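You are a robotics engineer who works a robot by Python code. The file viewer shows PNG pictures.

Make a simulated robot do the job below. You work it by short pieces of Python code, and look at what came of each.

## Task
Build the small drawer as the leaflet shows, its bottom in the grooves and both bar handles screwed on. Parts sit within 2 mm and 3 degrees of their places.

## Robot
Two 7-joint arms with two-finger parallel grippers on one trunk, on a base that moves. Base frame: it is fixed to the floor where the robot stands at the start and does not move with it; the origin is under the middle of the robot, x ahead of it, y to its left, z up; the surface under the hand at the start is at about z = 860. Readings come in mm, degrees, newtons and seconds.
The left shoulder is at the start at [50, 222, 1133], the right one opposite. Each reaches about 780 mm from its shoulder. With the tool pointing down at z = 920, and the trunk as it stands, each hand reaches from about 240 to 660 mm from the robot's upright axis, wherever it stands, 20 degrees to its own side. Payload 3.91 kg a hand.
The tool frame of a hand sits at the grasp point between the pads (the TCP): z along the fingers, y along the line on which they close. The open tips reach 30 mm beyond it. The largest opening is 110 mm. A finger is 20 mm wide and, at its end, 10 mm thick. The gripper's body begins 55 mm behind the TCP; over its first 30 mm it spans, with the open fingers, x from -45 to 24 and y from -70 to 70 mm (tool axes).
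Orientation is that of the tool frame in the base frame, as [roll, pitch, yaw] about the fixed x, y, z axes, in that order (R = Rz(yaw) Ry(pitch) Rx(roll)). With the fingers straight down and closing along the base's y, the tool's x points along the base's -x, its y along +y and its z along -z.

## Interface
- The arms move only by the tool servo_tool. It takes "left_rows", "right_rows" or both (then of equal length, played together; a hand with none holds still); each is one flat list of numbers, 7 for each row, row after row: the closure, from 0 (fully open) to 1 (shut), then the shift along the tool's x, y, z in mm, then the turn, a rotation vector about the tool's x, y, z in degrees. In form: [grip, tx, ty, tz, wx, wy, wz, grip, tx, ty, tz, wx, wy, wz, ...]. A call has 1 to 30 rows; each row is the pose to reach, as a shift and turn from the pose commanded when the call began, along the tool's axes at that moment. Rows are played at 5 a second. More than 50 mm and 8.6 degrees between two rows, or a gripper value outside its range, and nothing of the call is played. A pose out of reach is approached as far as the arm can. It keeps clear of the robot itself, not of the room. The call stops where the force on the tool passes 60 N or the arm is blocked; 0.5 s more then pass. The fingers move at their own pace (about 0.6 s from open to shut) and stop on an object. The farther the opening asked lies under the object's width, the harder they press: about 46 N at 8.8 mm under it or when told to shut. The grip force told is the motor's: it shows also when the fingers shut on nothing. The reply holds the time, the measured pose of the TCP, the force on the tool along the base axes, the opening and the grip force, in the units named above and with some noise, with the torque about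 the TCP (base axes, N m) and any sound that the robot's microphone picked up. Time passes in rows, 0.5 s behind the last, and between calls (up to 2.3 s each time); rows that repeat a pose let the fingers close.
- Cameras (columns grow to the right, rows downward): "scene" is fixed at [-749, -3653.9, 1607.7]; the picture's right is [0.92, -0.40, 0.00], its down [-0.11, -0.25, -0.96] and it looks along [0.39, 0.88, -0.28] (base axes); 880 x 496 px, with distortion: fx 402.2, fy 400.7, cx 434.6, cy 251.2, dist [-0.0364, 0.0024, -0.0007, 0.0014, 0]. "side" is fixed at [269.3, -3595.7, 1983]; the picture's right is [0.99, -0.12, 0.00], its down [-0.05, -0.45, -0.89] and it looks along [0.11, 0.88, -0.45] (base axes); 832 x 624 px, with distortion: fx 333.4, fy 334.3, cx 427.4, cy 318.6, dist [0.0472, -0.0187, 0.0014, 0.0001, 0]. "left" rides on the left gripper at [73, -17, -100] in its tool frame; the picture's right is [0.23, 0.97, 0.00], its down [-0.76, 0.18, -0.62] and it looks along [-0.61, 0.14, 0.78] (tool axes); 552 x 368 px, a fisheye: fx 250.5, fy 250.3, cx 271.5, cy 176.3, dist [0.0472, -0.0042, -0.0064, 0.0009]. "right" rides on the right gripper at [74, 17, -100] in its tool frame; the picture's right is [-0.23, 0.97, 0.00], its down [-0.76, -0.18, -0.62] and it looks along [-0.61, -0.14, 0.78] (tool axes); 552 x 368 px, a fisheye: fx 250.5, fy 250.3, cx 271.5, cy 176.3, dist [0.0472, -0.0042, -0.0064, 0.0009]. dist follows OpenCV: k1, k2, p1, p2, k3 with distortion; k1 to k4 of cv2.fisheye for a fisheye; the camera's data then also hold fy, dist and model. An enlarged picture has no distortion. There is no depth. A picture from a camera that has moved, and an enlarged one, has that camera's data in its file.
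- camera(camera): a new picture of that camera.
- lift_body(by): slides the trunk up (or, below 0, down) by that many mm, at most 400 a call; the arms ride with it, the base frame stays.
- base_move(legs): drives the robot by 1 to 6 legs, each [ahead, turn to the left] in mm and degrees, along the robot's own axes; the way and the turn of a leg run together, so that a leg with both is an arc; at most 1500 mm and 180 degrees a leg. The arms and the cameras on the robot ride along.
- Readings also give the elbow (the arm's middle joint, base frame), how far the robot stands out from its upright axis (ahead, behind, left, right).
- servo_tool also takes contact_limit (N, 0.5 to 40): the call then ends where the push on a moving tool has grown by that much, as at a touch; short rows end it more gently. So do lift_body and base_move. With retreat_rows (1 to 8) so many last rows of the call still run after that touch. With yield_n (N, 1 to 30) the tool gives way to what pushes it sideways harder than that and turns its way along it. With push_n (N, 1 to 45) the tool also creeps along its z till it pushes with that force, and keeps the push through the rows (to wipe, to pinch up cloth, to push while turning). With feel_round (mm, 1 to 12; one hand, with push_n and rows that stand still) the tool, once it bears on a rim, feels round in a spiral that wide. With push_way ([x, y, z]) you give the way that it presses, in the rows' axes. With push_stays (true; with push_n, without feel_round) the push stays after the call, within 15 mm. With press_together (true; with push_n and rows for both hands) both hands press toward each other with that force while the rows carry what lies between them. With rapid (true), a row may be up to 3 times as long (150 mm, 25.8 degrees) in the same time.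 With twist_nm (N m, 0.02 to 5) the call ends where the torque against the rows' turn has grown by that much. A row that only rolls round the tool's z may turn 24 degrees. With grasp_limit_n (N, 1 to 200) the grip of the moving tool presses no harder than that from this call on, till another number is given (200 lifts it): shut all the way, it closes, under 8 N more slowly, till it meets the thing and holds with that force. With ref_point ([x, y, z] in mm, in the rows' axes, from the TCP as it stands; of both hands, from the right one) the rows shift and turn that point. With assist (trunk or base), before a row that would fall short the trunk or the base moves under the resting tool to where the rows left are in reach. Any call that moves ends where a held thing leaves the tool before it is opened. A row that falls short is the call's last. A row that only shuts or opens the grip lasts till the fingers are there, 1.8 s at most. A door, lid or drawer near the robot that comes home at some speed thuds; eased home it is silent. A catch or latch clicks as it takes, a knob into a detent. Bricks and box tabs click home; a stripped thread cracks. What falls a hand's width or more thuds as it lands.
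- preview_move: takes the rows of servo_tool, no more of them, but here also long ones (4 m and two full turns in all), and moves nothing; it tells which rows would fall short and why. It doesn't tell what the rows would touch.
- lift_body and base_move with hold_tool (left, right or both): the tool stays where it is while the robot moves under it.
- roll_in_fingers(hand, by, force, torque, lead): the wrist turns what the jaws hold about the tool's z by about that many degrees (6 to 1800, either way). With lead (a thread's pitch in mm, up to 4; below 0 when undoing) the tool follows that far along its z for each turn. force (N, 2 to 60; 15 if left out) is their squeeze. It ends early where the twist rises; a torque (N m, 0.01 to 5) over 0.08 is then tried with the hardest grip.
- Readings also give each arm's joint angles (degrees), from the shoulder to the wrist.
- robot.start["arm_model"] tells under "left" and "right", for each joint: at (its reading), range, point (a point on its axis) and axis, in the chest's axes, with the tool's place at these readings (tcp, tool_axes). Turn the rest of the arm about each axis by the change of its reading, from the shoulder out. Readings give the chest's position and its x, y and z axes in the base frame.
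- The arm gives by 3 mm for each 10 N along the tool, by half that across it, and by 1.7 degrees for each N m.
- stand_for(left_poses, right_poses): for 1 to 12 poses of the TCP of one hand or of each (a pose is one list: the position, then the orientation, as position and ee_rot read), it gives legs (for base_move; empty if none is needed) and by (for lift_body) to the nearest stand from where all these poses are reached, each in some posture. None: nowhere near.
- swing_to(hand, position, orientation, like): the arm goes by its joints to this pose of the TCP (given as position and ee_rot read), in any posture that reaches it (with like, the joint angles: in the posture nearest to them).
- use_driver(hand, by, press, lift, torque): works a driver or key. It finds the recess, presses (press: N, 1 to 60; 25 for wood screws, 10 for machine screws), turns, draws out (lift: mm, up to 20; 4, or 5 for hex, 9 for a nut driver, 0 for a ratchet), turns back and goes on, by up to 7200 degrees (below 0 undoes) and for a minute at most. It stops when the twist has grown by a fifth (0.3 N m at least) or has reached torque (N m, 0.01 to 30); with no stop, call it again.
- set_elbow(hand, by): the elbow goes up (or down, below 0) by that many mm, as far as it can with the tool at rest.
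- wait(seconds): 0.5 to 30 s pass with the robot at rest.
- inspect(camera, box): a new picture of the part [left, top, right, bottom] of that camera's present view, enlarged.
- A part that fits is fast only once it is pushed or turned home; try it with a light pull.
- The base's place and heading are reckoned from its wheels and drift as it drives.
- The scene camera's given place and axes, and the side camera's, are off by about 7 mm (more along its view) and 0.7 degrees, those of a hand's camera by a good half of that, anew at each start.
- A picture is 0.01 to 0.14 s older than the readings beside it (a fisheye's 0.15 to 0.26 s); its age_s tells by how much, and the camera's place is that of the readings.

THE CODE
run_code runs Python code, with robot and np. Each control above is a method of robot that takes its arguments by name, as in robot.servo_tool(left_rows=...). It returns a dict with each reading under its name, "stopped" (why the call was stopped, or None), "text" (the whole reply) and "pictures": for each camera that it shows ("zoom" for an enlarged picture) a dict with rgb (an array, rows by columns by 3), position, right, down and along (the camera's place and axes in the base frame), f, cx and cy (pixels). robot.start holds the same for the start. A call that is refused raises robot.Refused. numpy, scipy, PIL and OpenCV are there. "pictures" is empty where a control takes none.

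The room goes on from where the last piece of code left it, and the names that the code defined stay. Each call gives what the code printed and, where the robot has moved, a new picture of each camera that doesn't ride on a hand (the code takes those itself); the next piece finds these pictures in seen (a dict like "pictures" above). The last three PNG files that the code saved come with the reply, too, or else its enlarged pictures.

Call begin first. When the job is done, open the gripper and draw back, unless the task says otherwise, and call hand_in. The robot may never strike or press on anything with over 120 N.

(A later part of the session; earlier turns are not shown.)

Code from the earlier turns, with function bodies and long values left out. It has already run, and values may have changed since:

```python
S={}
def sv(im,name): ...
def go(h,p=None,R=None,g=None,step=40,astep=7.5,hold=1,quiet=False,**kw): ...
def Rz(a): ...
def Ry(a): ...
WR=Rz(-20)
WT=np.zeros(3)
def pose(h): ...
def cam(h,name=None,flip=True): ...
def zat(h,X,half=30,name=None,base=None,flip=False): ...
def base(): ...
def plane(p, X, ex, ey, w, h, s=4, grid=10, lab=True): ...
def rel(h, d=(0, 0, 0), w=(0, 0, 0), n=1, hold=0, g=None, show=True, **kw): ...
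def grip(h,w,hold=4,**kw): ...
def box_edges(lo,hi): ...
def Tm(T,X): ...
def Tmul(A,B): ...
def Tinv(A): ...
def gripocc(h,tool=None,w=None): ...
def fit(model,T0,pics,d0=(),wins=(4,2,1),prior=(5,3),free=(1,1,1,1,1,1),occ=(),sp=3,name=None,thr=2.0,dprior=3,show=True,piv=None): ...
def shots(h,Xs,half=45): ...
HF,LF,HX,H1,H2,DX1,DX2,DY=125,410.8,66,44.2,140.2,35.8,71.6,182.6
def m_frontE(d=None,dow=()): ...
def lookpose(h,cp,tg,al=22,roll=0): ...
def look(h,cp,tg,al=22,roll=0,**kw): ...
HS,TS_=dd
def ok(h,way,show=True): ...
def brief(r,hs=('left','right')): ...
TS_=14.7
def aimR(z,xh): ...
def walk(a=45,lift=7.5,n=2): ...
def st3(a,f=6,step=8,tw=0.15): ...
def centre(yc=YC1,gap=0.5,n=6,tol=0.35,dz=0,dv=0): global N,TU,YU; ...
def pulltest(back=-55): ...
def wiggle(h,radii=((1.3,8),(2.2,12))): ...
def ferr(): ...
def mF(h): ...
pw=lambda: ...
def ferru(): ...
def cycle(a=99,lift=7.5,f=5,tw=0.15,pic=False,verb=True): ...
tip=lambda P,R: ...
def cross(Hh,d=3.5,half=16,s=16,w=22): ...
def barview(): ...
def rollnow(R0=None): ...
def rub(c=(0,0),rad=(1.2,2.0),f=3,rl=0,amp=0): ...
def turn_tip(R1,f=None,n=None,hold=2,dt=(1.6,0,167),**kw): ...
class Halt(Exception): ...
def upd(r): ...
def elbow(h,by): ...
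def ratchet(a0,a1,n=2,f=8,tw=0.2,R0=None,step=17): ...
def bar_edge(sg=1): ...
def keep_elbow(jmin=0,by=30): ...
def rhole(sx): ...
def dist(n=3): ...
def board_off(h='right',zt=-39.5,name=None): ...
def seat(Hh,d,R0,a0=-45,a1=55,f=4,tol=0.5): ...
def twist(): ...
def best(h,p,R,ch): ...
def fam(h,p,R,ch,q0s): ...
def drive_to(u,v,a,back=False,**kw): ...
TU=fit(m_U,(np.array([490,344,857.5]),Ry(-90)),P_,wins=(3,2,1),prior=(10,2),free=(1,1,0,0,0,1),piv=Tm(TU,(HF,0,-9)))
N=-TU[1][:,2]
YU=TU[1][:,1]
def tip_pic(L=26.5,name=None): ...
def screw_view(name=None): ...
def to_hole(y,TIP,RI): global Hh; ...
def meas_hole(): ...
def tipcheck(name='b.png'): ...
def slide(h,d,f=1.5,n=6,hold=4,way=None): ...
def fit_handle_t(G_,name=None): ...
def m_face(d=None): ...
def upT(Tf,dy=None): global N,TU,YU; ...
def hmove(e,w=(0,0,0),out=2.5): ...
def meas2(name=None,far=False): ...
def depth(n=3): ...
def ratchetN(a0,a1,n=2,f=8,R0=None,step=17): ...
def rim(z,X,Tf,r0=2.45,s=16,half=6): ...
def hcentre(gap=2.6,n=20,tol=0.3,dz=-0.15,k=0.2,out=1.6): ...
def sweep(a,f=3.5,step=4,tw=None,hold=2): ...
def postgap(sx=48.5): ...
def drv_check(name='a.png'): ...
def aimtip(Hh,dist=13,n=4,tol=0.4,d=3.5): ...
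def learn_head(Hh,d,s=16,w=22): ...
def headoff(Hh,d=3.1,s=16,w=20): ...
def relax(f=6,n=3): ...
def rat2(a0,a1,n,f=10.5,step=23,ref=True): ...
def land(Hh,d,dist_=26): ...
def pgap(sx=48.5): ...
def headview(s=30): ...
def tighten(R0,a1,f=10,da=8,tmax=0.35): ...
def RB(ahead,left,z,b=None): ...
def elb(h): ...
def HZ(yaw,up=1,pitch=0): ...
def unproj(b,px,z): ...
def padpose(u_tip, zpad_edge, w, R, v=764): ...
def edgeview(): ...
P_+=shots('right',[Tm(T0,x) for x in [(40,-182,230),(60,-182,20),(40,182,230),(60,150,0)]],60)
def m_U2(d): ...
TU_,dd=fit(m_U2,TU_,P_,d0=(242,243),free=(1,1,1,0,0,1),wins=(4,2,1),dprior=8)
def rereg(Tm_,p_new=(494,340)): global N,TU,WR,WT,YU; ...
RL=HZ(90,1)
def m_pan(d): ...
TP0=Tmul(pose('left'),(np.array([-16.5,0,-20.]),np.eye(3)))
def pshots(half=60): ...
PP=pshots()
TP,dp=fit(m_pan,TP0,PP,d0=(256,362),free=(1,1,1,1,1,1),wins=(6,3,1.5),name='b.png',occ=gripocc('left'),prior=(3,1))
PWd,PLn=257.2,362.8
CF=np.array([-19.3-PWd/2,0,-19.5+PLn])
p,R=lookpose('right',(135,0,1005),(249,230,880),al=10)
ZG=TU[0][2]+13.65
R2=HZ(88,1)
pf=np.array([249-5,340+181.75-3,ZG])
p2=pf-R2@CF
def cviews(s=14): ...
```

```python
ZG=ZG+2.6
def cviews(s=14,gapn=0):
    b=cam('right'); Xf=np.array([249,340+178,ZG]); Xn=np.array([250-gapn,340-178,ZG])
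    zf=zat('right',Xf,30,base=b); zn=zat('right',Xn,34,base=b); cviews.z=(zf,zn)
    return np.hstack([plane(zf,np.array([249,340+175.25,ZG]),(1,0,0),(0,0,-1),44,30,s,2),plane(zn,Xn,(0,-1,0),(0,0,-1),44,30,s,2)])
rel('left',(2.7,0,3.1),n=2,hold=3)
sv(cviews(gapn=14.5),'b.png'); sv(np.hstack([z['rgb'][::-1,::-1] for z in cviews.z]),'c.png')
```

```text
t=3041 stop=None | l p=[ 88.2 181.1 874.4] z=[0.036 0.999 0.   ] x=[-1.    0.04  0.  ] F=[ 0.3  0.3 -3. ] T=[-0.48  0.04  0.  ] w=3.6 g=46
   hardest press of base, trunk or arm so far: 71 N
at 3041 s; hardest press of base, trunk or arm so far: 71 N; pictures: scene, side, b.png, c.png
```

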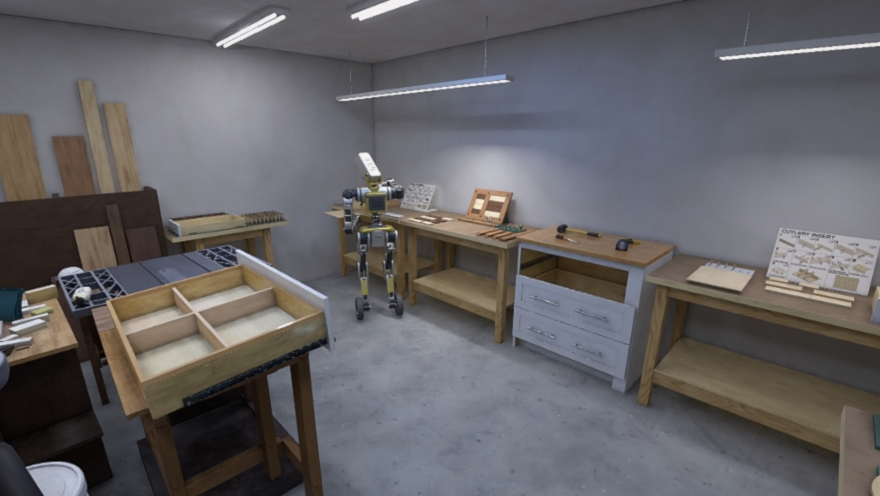

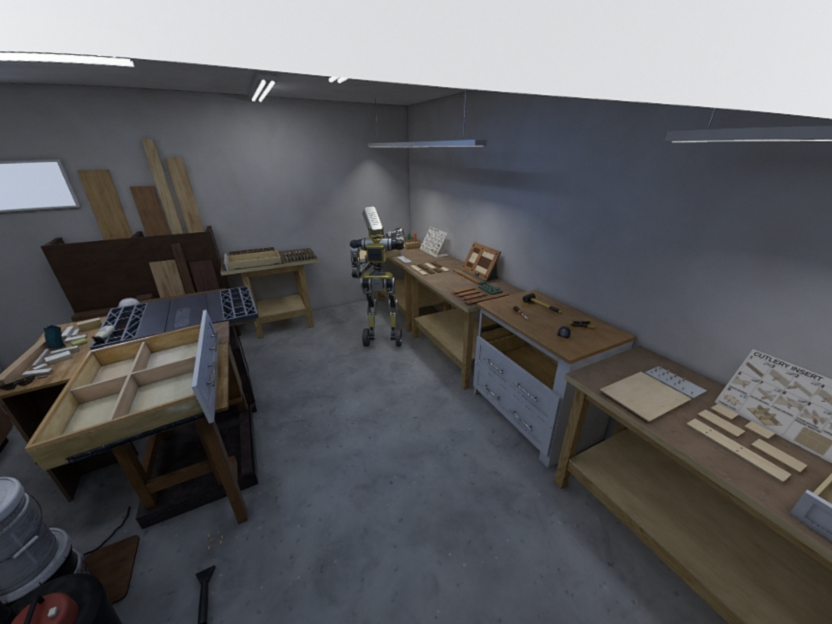

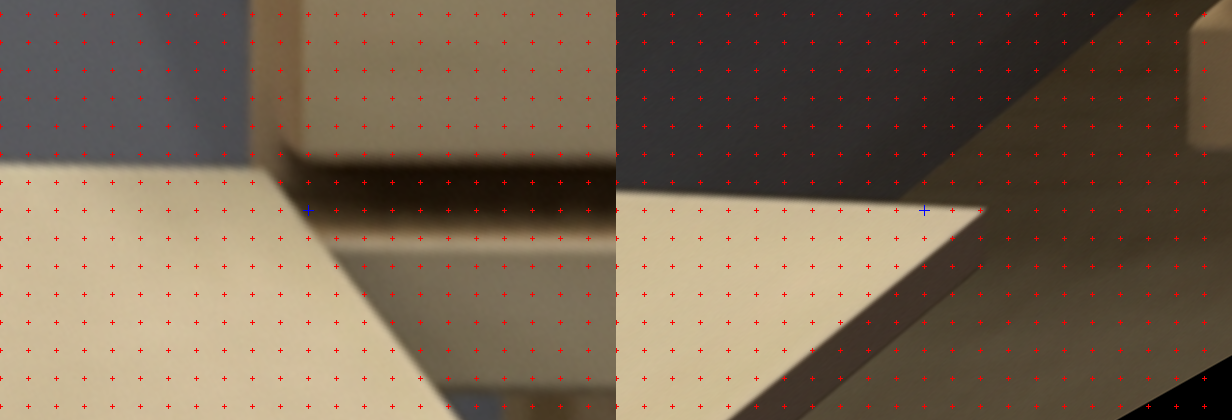

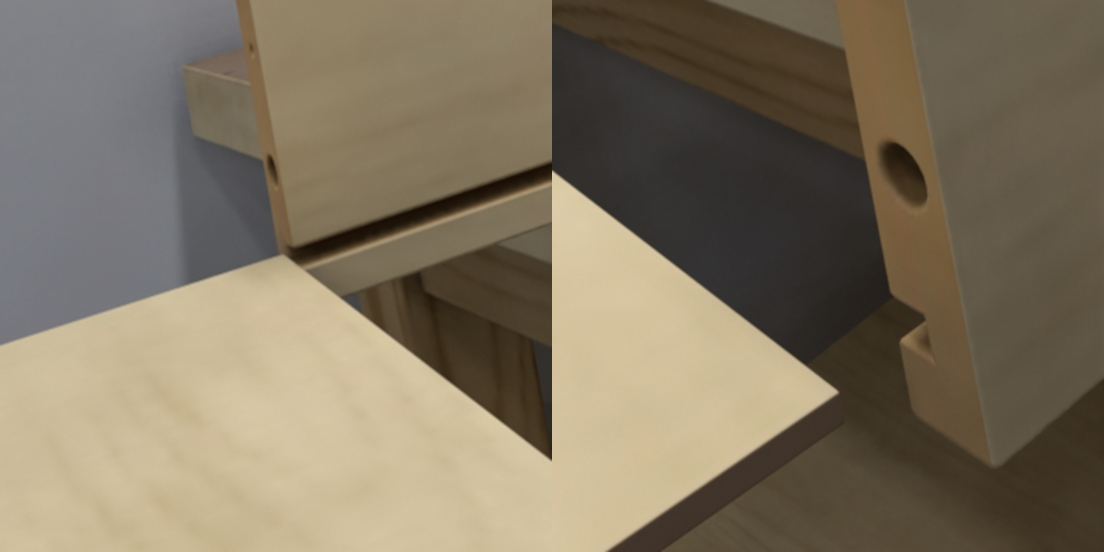

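```python
rel('left',(8,0,0.1),n=8,hold=3)
sv(cviews(gapn=7),'b.png'); sv(np.hstack([z['rgb'][::-1,::-1] for z in cviews.z]),'c.png')
```

```text
t=3044 stop=None | l p=[ 95.3 181.4 874.7] z=[0.034 0.999 0.002] x=[-1.    0.03  0.  ] F=[-0.6 -0.6 -3. ] T=[-0.5   0.05  0.  ] w=3.6 g=46
   hardest press of base, trunk or arm so far: 71 N
at 3044 s; hardest press of base, trunk or arm so far: 71 N; pictures: scene, side, b.png, c.png
```

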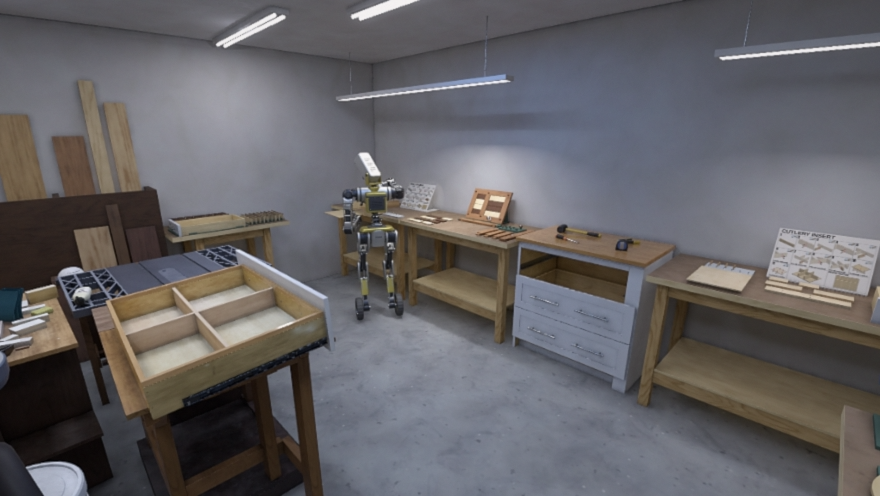

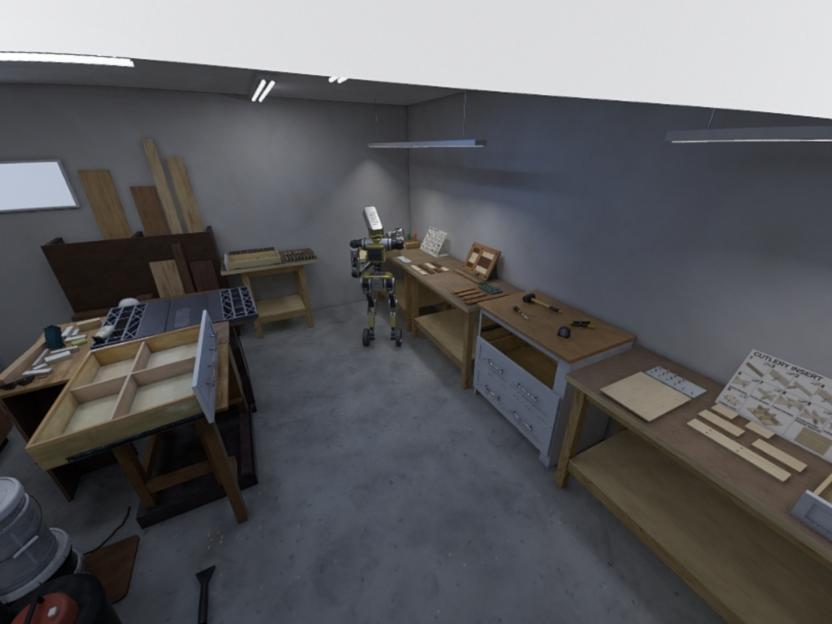

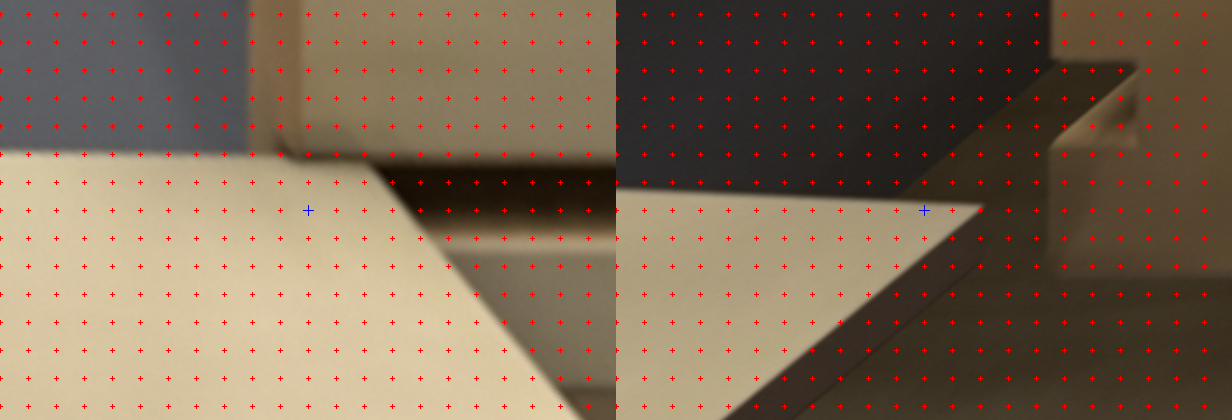

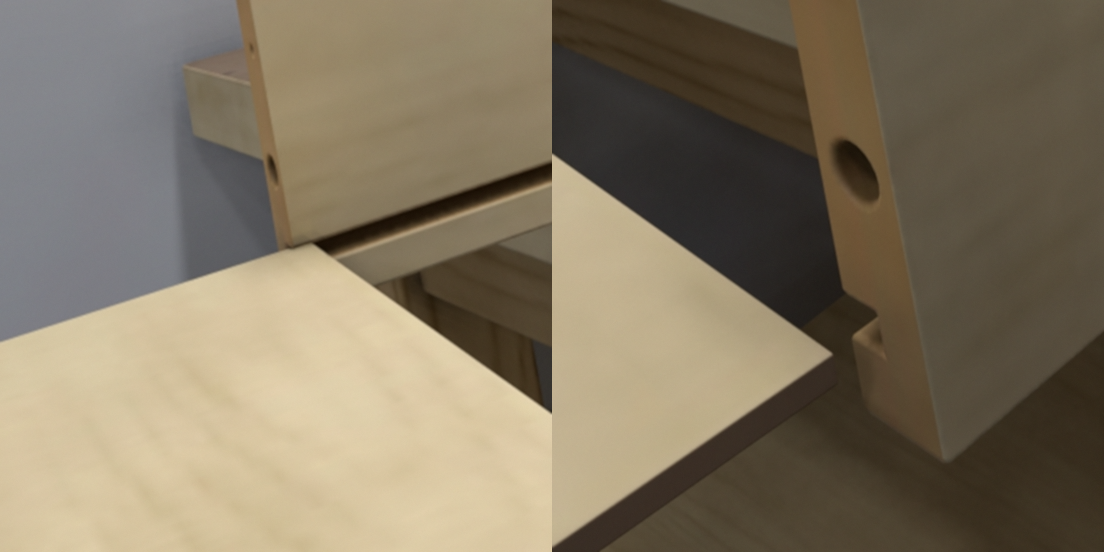

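```python
def prel(d,yaw=0,n=6,hold=3,piv=CF,roll=0,pitch=0,**kw):
    # shift (bench axes) and turn about a point of the panel (tool coordinates)
    R0=pose('left')[1]; dl=R0.T@np.array(d,float); wl=R0.T@np.array([pitch,roll,yaw],float); rows=[]
    for i in list(range(1,n+1))+[n]*hold: rows+=[1.]+[float(x) for x in dl*i/n]+[float(x) for x in wl*i/n]
    r=upd(robot.servo_tool(left_rows=rows,ref_point=[float(x) for x in piv],**kw)); brief(r,('left',)); return r
prel((3.5,2.8,-0.3),yaw=0.6)
sv(cviews(gapn=-1.4),'b.png'); sv(np.hstack([z['rgb'][::-1,::-1] for z in cviews.z]),'c.png')
```

```text
t=3046 stop=None | l p=[101.  181.5 872.4] z=[0.026 1.    0.003] x=[-1.    0.03 -0.  ] F=[ 0.4 -0.5 -3.2] T=[-0.52  0.06  0.02] w=3.6 g=46
   hardest press of base, trunk or arm so far: 71 N
at 3046 s; hardest press of base, trunk or arm so far: 71 N; pictures: scene, side, b.png, c.png
```

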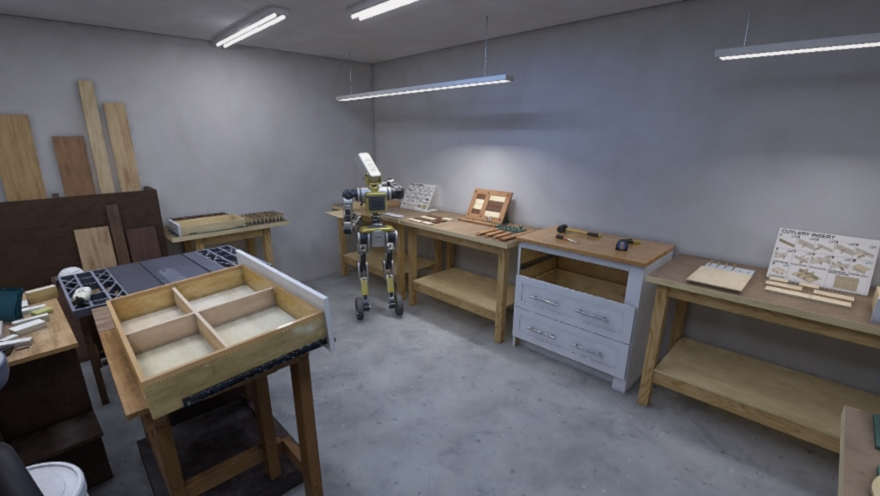

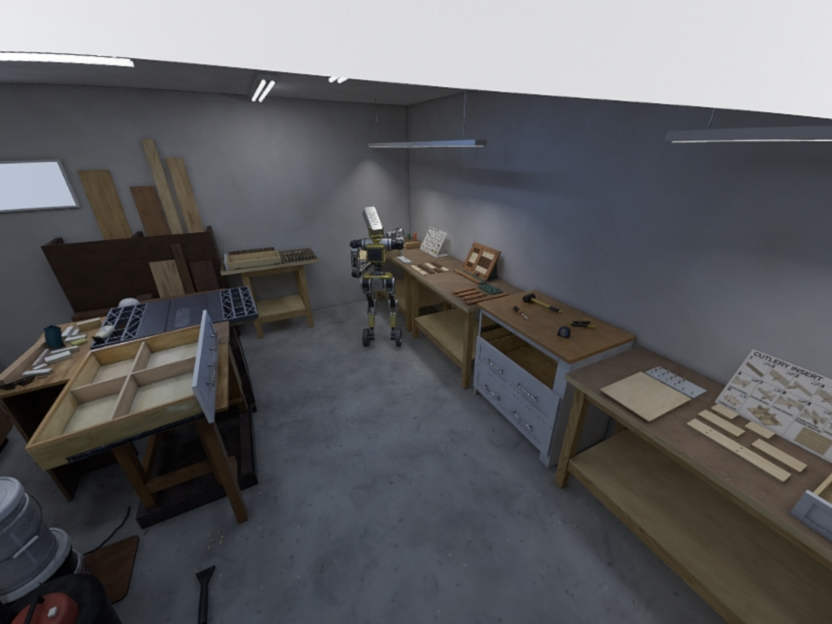

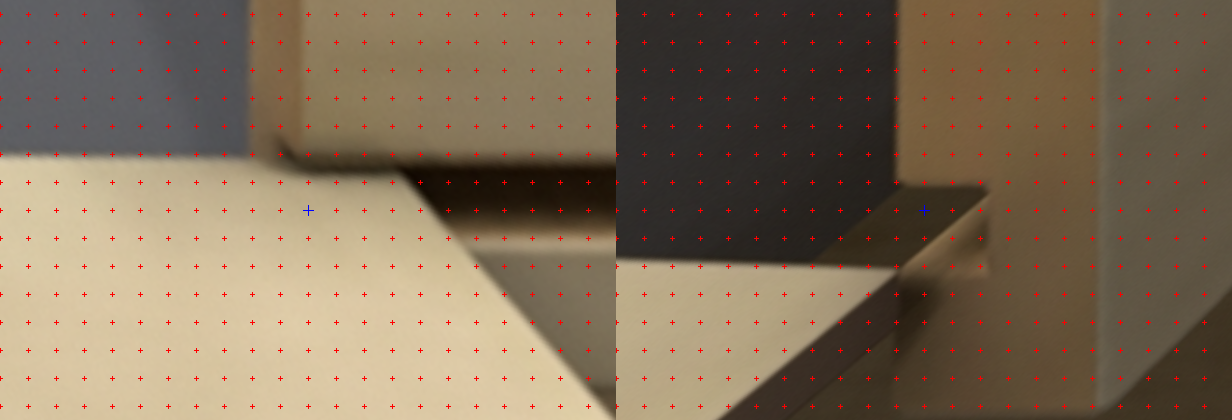

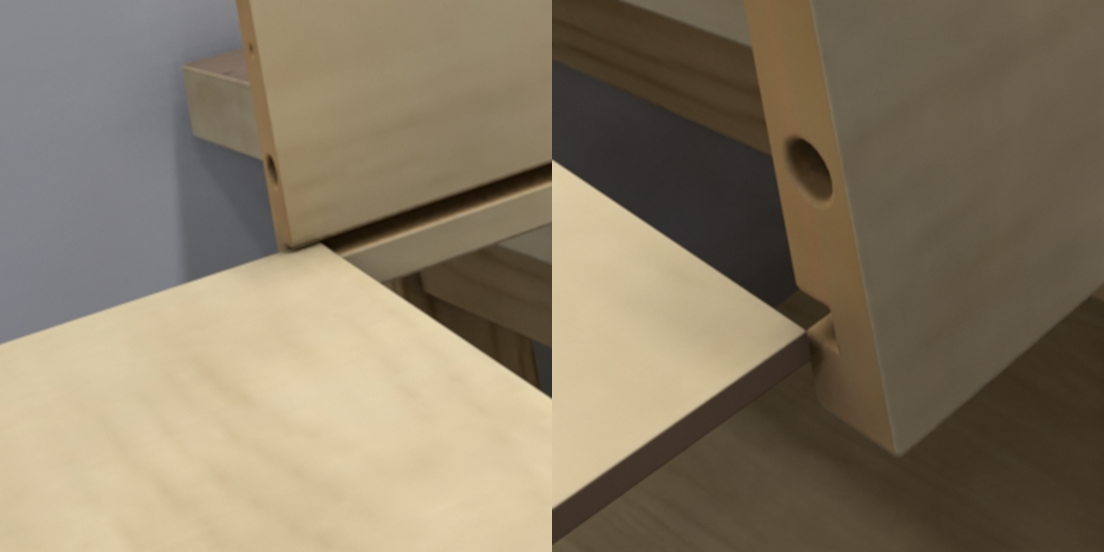

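```python
prel((1.5,0.8,0.3),yaw=0.25,n=4)
sv(cviews(gapn=-1.4),'b.png'); sv(np.hstack([z['rgb'][::-1,::-1] for z in cviews.z]),'c.png')
```

```text
t=3047 stop=None | l p=[106.6 181.9 875.2] z=[0.015 1.    0.   ] x=[-1.    0.02  0.  ] F=[-0.5 -1.  -2.7] T=[-0.51  0.07 -0.04] w=3.6 g=46
   hardest press of base, trunk or arm so far: 71 N
at 3047 s; hardest press of base, trunk or arm so far: 71 N; pictures: scene, side, b.png, c.png
```

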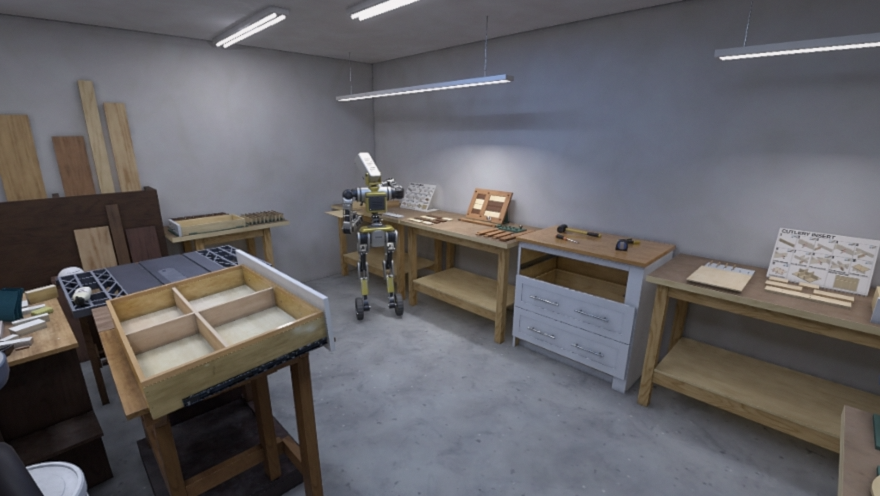

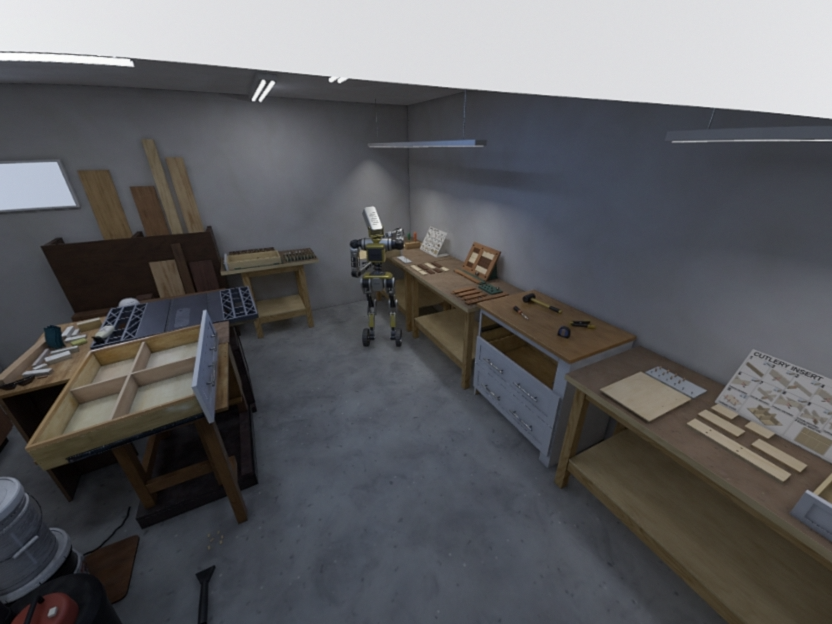

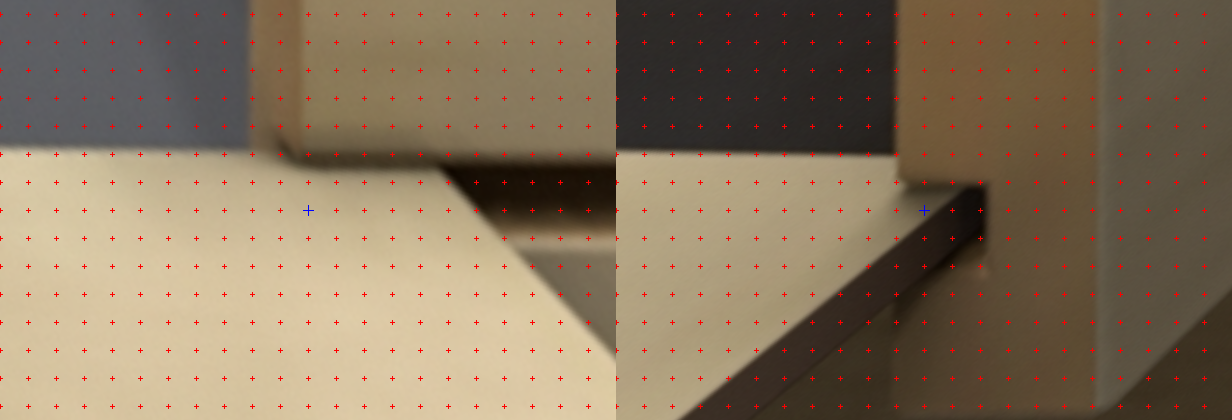

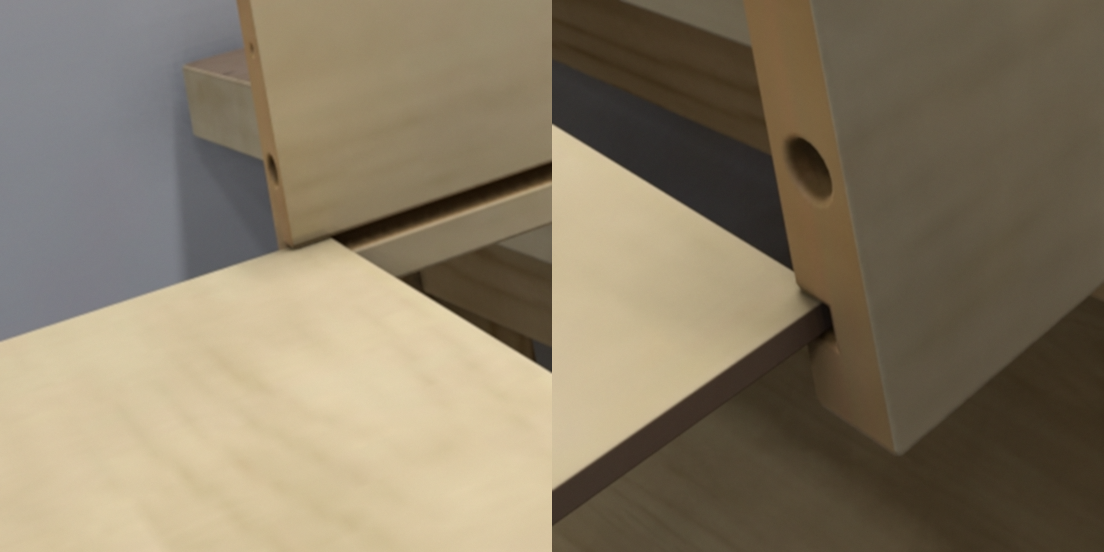

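```python
prel((8,0,-0.3),yaw=0.6,n=6,hold=1)
r=prel((20,0,0),n=8,hold=2); a=cviews(gapn=-1.4)
print(S['left_joint angles'],pose('right')[0])
sv(a,'b.png'); cam('right','a.png')
```

```text
t=3048 stop=None | l p=[117.1 178.7 874. ] z=[0.005 1.    0.003] x=[-1.    0.   -0.01] F=[ 0.1 -1.6 -1.9] T=[-0.48  0.06 -0.03] w=3.6 g=46
   hardest press of base, trunk or arm so far: 71 N
t=3051 stop=None | l p=[136.8 179.3 873.3] z=[0.005 1.    0.003] x=[-1.  0. -0.] F=[ 0.5 -0.9 -2.5] T=[-0.49  0.08 -0.02] w=3.6 g=45
   hardest press of base, trunk or arm so far: 71 N
[-2.7, 2.7, -30.7, 104.9, -81.7, -56.5, -13.2] [ 206.8   104.45 1008.6 ]
at 3051 s; hardest press of base, trunk or arm so far: 71 N; pictures: scene, side, b.png, a.png
```

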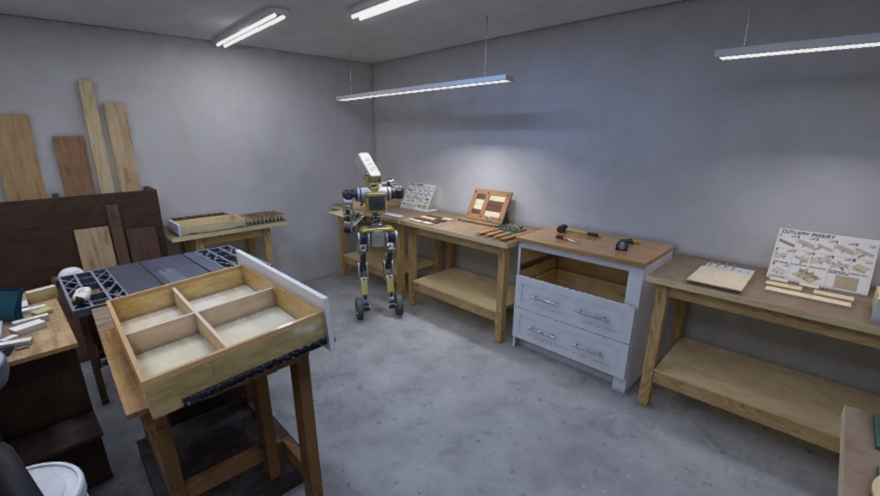

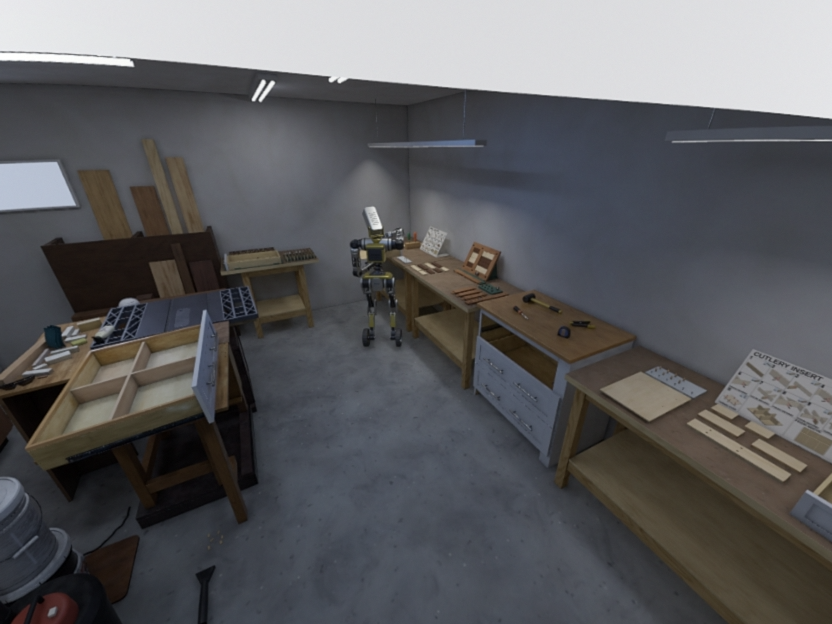

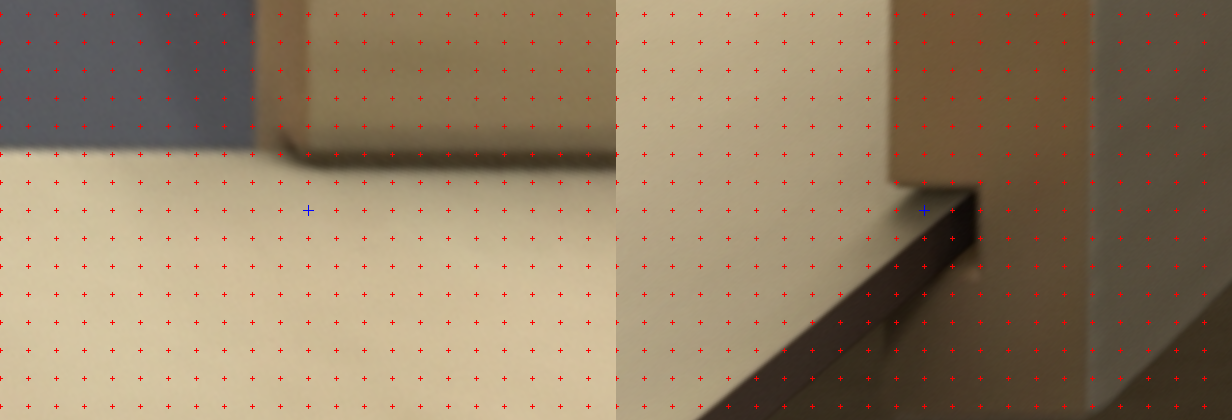

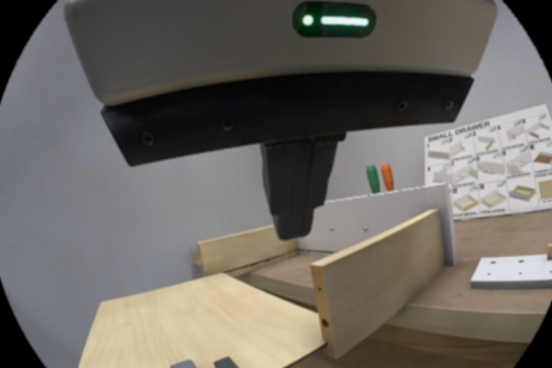

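```python
rel('right',(0,0,30),n=2,hold=2,show=False); a0=cviews(gapn=-1.4)
r=prel((45,0.2,0),n=12,hold=2,contact_limit=4); a=cviews(gapn=-1.4)
if not r['stopped']:
    r=prel((47,0.2,0),n=12,hold=2,contact_limit=4)
print(S['left_joint angles'])
sv(np.vstack([a0,a,cviews(gapn=-1.4)]),'b.png'); cam('right','a.png')
```

```text
t=3054 stop=None | l p=[182.4 180.  873.1] z=[0.008 1.    0.002] x=[-1.    0.01 -0.01] F=[-0.4  0.6 -1.1] T=[-0.52 -0.06 -0.01] w=3.6 g=46
   hardest press of base, trunk or arm so far: 71 N
t=3056 stop=w 6 (left hand): the force on the tool changed by as much as was asked | l p=[201.9 180.2 873.9] z=[0.008 1.    0.002] x=[-1.    0.01 -0.  ] F=[-0.3  0.1 -1.4] T=[-0.54 -0.03  0.02] w=3.6 g=46
   hardest press of base, trunk or arm so far: 71 N
[8.5, 0.2, -40.6, 93.6, -80.1, -66.4, -10.4]
at 3056 s; hardest press of base, trunk or arm so far: 71 N; pictures: scene, side, b.png, a.png
```

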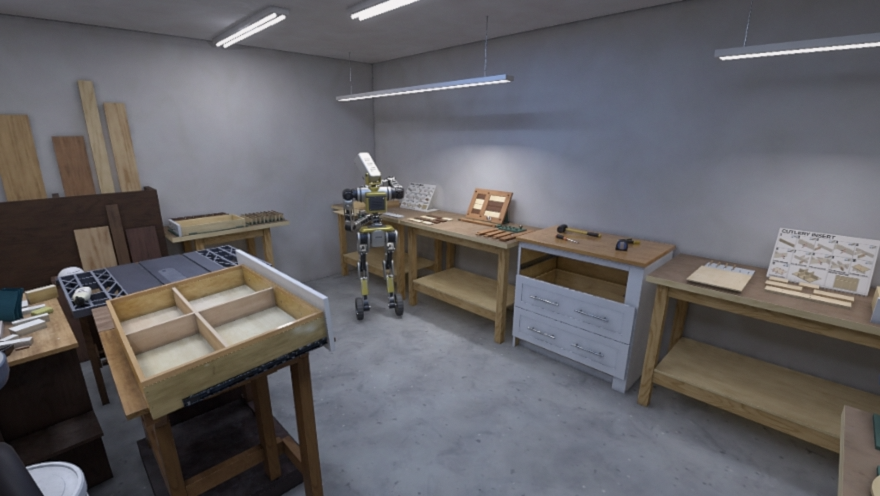

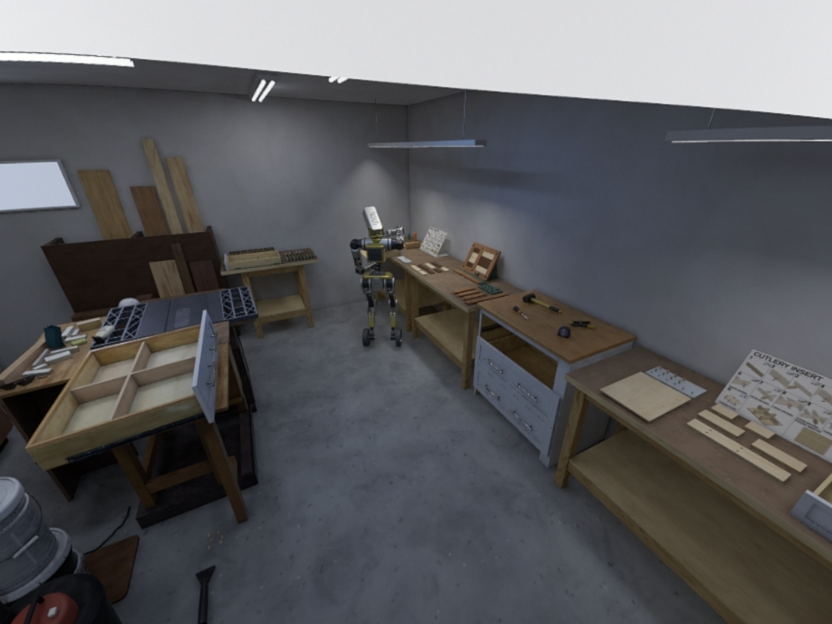

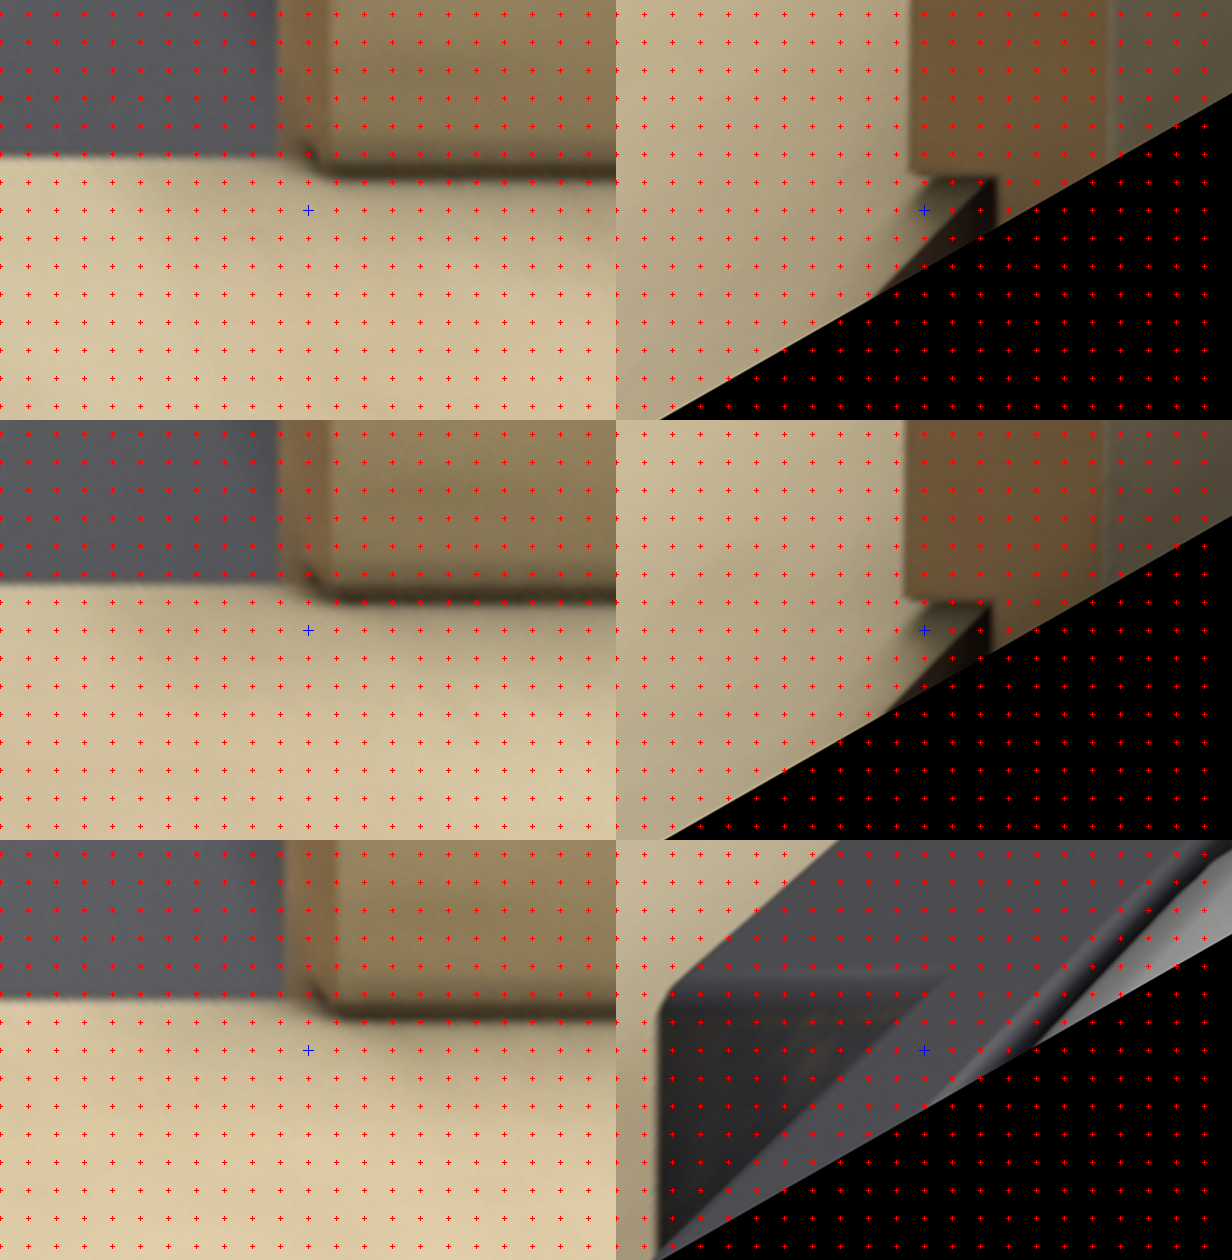

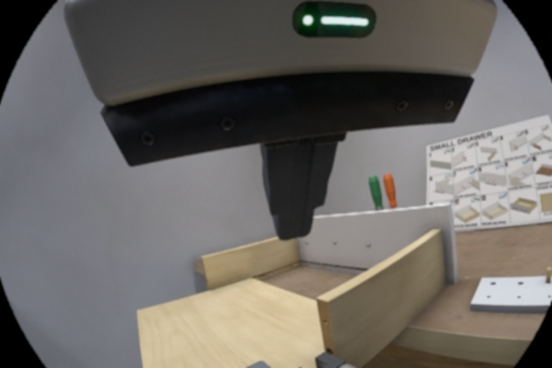

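```python
r=prel((24,0.2,-0.3),n=8,hold=2,contact_limit=5); print(S['left_joint angles'],elb('left'))
sv(cviews(gapn=-1.4),'b.png'); cam('right','a.png')
```

```text
t=3058 stop=w 5 (left hand): the force on the tool changed by as much as was asked | l p=[212.4 179.8 873.6] z=[0.006 1.    0.002] x=[-1.    0.01 -0.  ] F=[ 0.6 -0.9 -0.9] T=[-0.52 -0.    0.04] w=3.6 g=46
   hardest press of base, trunk or arm so far: 71 N
[10.3, -0.8, -42.1, 91.3, -79.9, -67.9, -9.9] [ -54. -122.  844.]
at 3058 s; hardest press of base, trunk or arm so far: 71 N; pictures: scene, side, b.png, a.png
```

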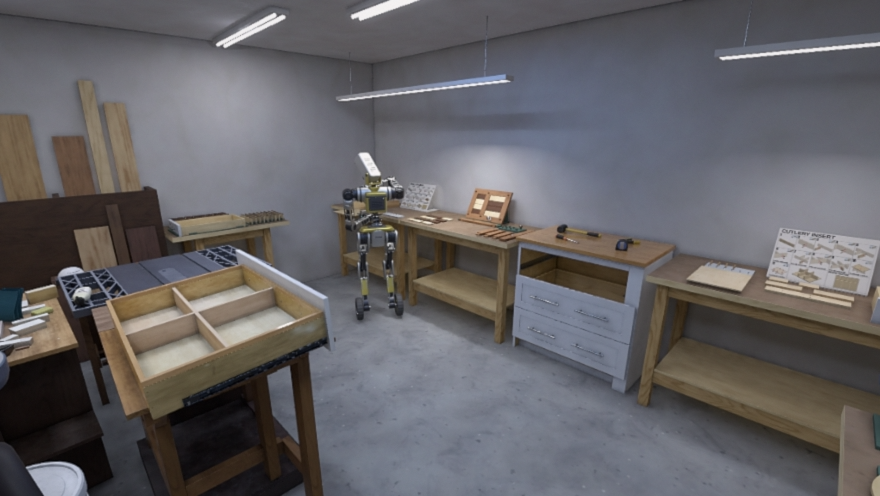

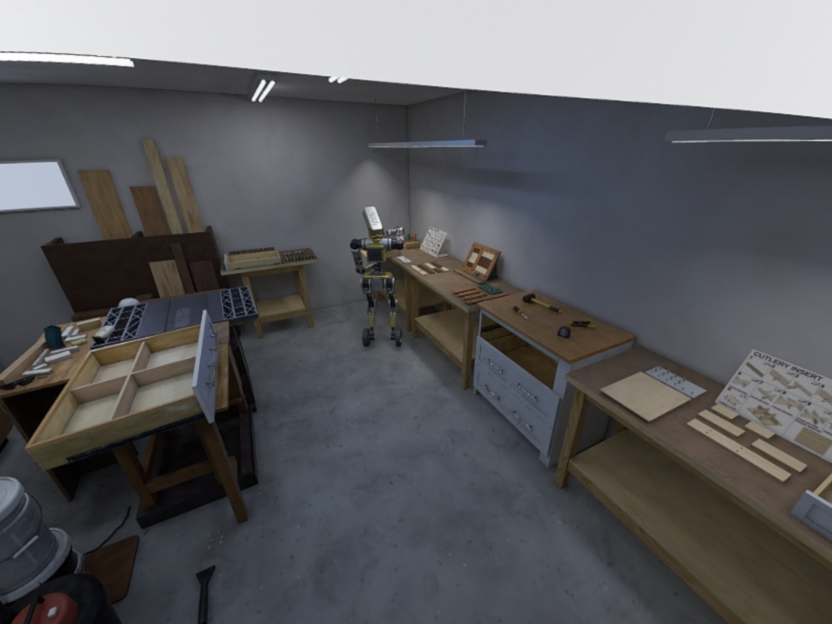

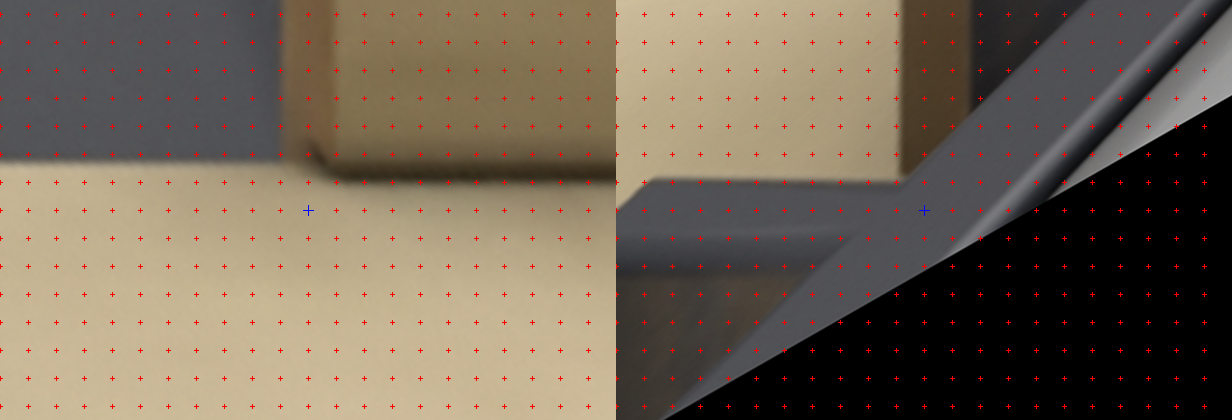

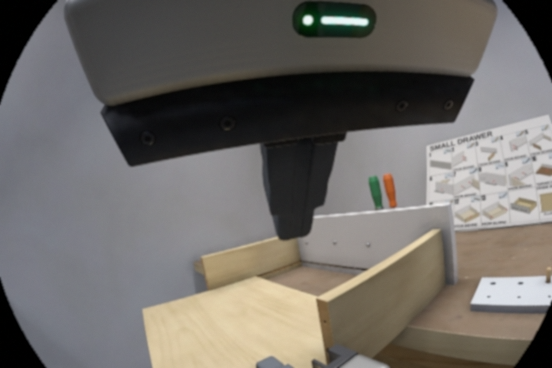

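```python
grip('left',20,hold=4,show=False); a=cviews(gapn=-1.4)
rel('left',(0,-68,0),n=6,hold=0)
def XU(yaw,pitch=0):
    z=Rz(yaw)@Ry(pitch)@np.array([1.,0,0]); return aimR(z,(0,0,1))
R3=XU(25); w1=(np.array([45,112,874.]),HZ(88,1)); w2=(np.array([30,215,874.]),XU(55)); w3=(np.array([50,322,873.]),R3); w4=(np.array([225,327,873.]),R3)
print(ok('left',[w1,w2,w3,w4]))
go('left',*w1,hold=0); cam('right','a.png')
```

```text
t=3062 stop=None | l p=[210.  112.2 872.3] z=[0.006 1.    0.002] x=[-1.    0.01 -0.  ] F=[-0.1  0.1  0.3] T=[ 0.02 -0.01  0.05] w=19.6 g=0
   hardest press of base, trunk or arm so far: 71 N
every row is in reach
True
t=3063 stop=None | l p=[ 48.2 112.  876.8] z=[0.039 0.999 0.   ] x=[-1.    0.04  0.  ] F=[-0.3  0.5  0.3] T=[ 0.01 -0.02  0.  ] w=19.6 g=0
   hardest press of base, trunk or arm so far: 71 N
at 3063 s; hardest press of base, trunk or arm so far: 71 N; pictures: scene, side, a.png
```

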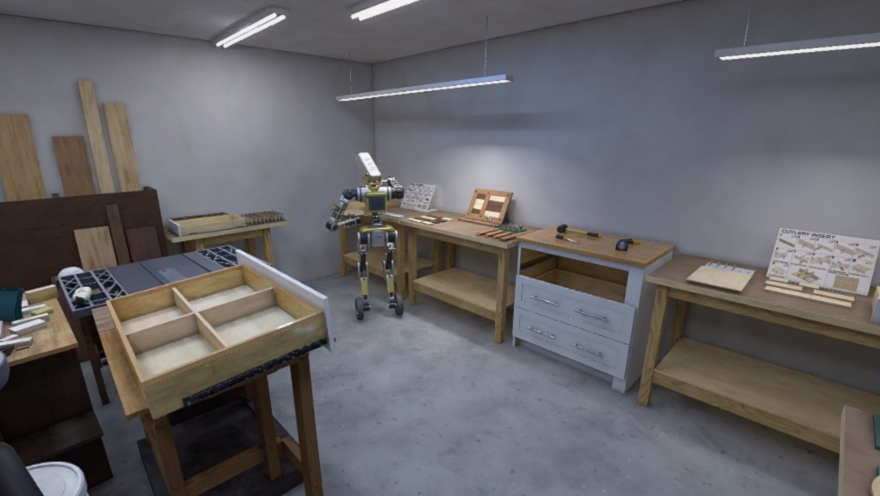

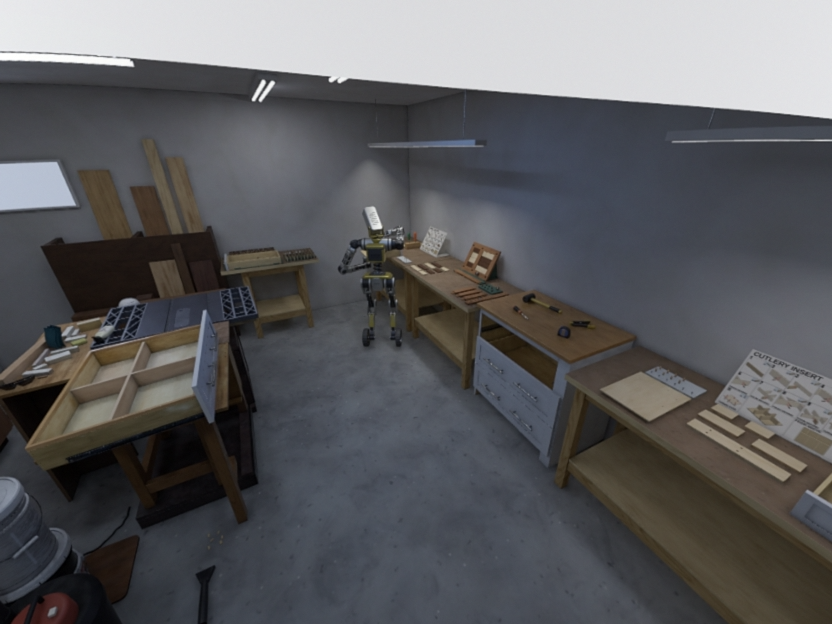

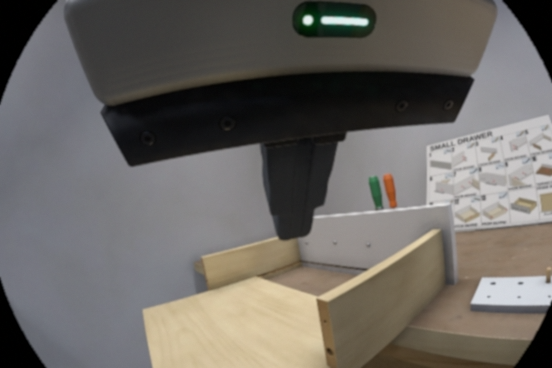

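```python
go('left',*w2,g=1.0,hold=0,quiet=True); go('left',(55,324,872),R3,hold=2); print(S['left_joint angles'],elb('left'))
cam('left','a.png')
r=rel('left',(70,0,0),n=14,hold=1,contact_limit=4)
cam('left','b.png'); cam('right','c.png')
```

```text
t=3068 stop=None | l p=[ 57.6 325.8 873.2] z=[0.904 0.428 0.002] x=[-0. -0.  1.] F=[-0.3 -0.6  0.4] T=[-0.02 -0.    0.  ] w=0.1 g=36
   hardest press of base, trunk or arm so far: 71 N
[48.2, 58.5, -79.5, 73.0, -144.5, -37.6, 34.0] [-264.   46. 1019.]
t=3071 stop= 15 (left hand): the force on the tool changed by as much as was asked | l p=[127.1 322.6 873.7] z=[0.904 0.428 0.002] x=[-0. -0.  1.] F=[-1.   0.2  0.5] T=[-0.04 -0.03  0.  ] w=0.1 g=35
   hardest press of base, trunk or arm so far: 71 N
at 3071 s; hardest press of base, trunk or arm so far: 71 N; pictures: scene, side, a.png, b.png, c.png
```

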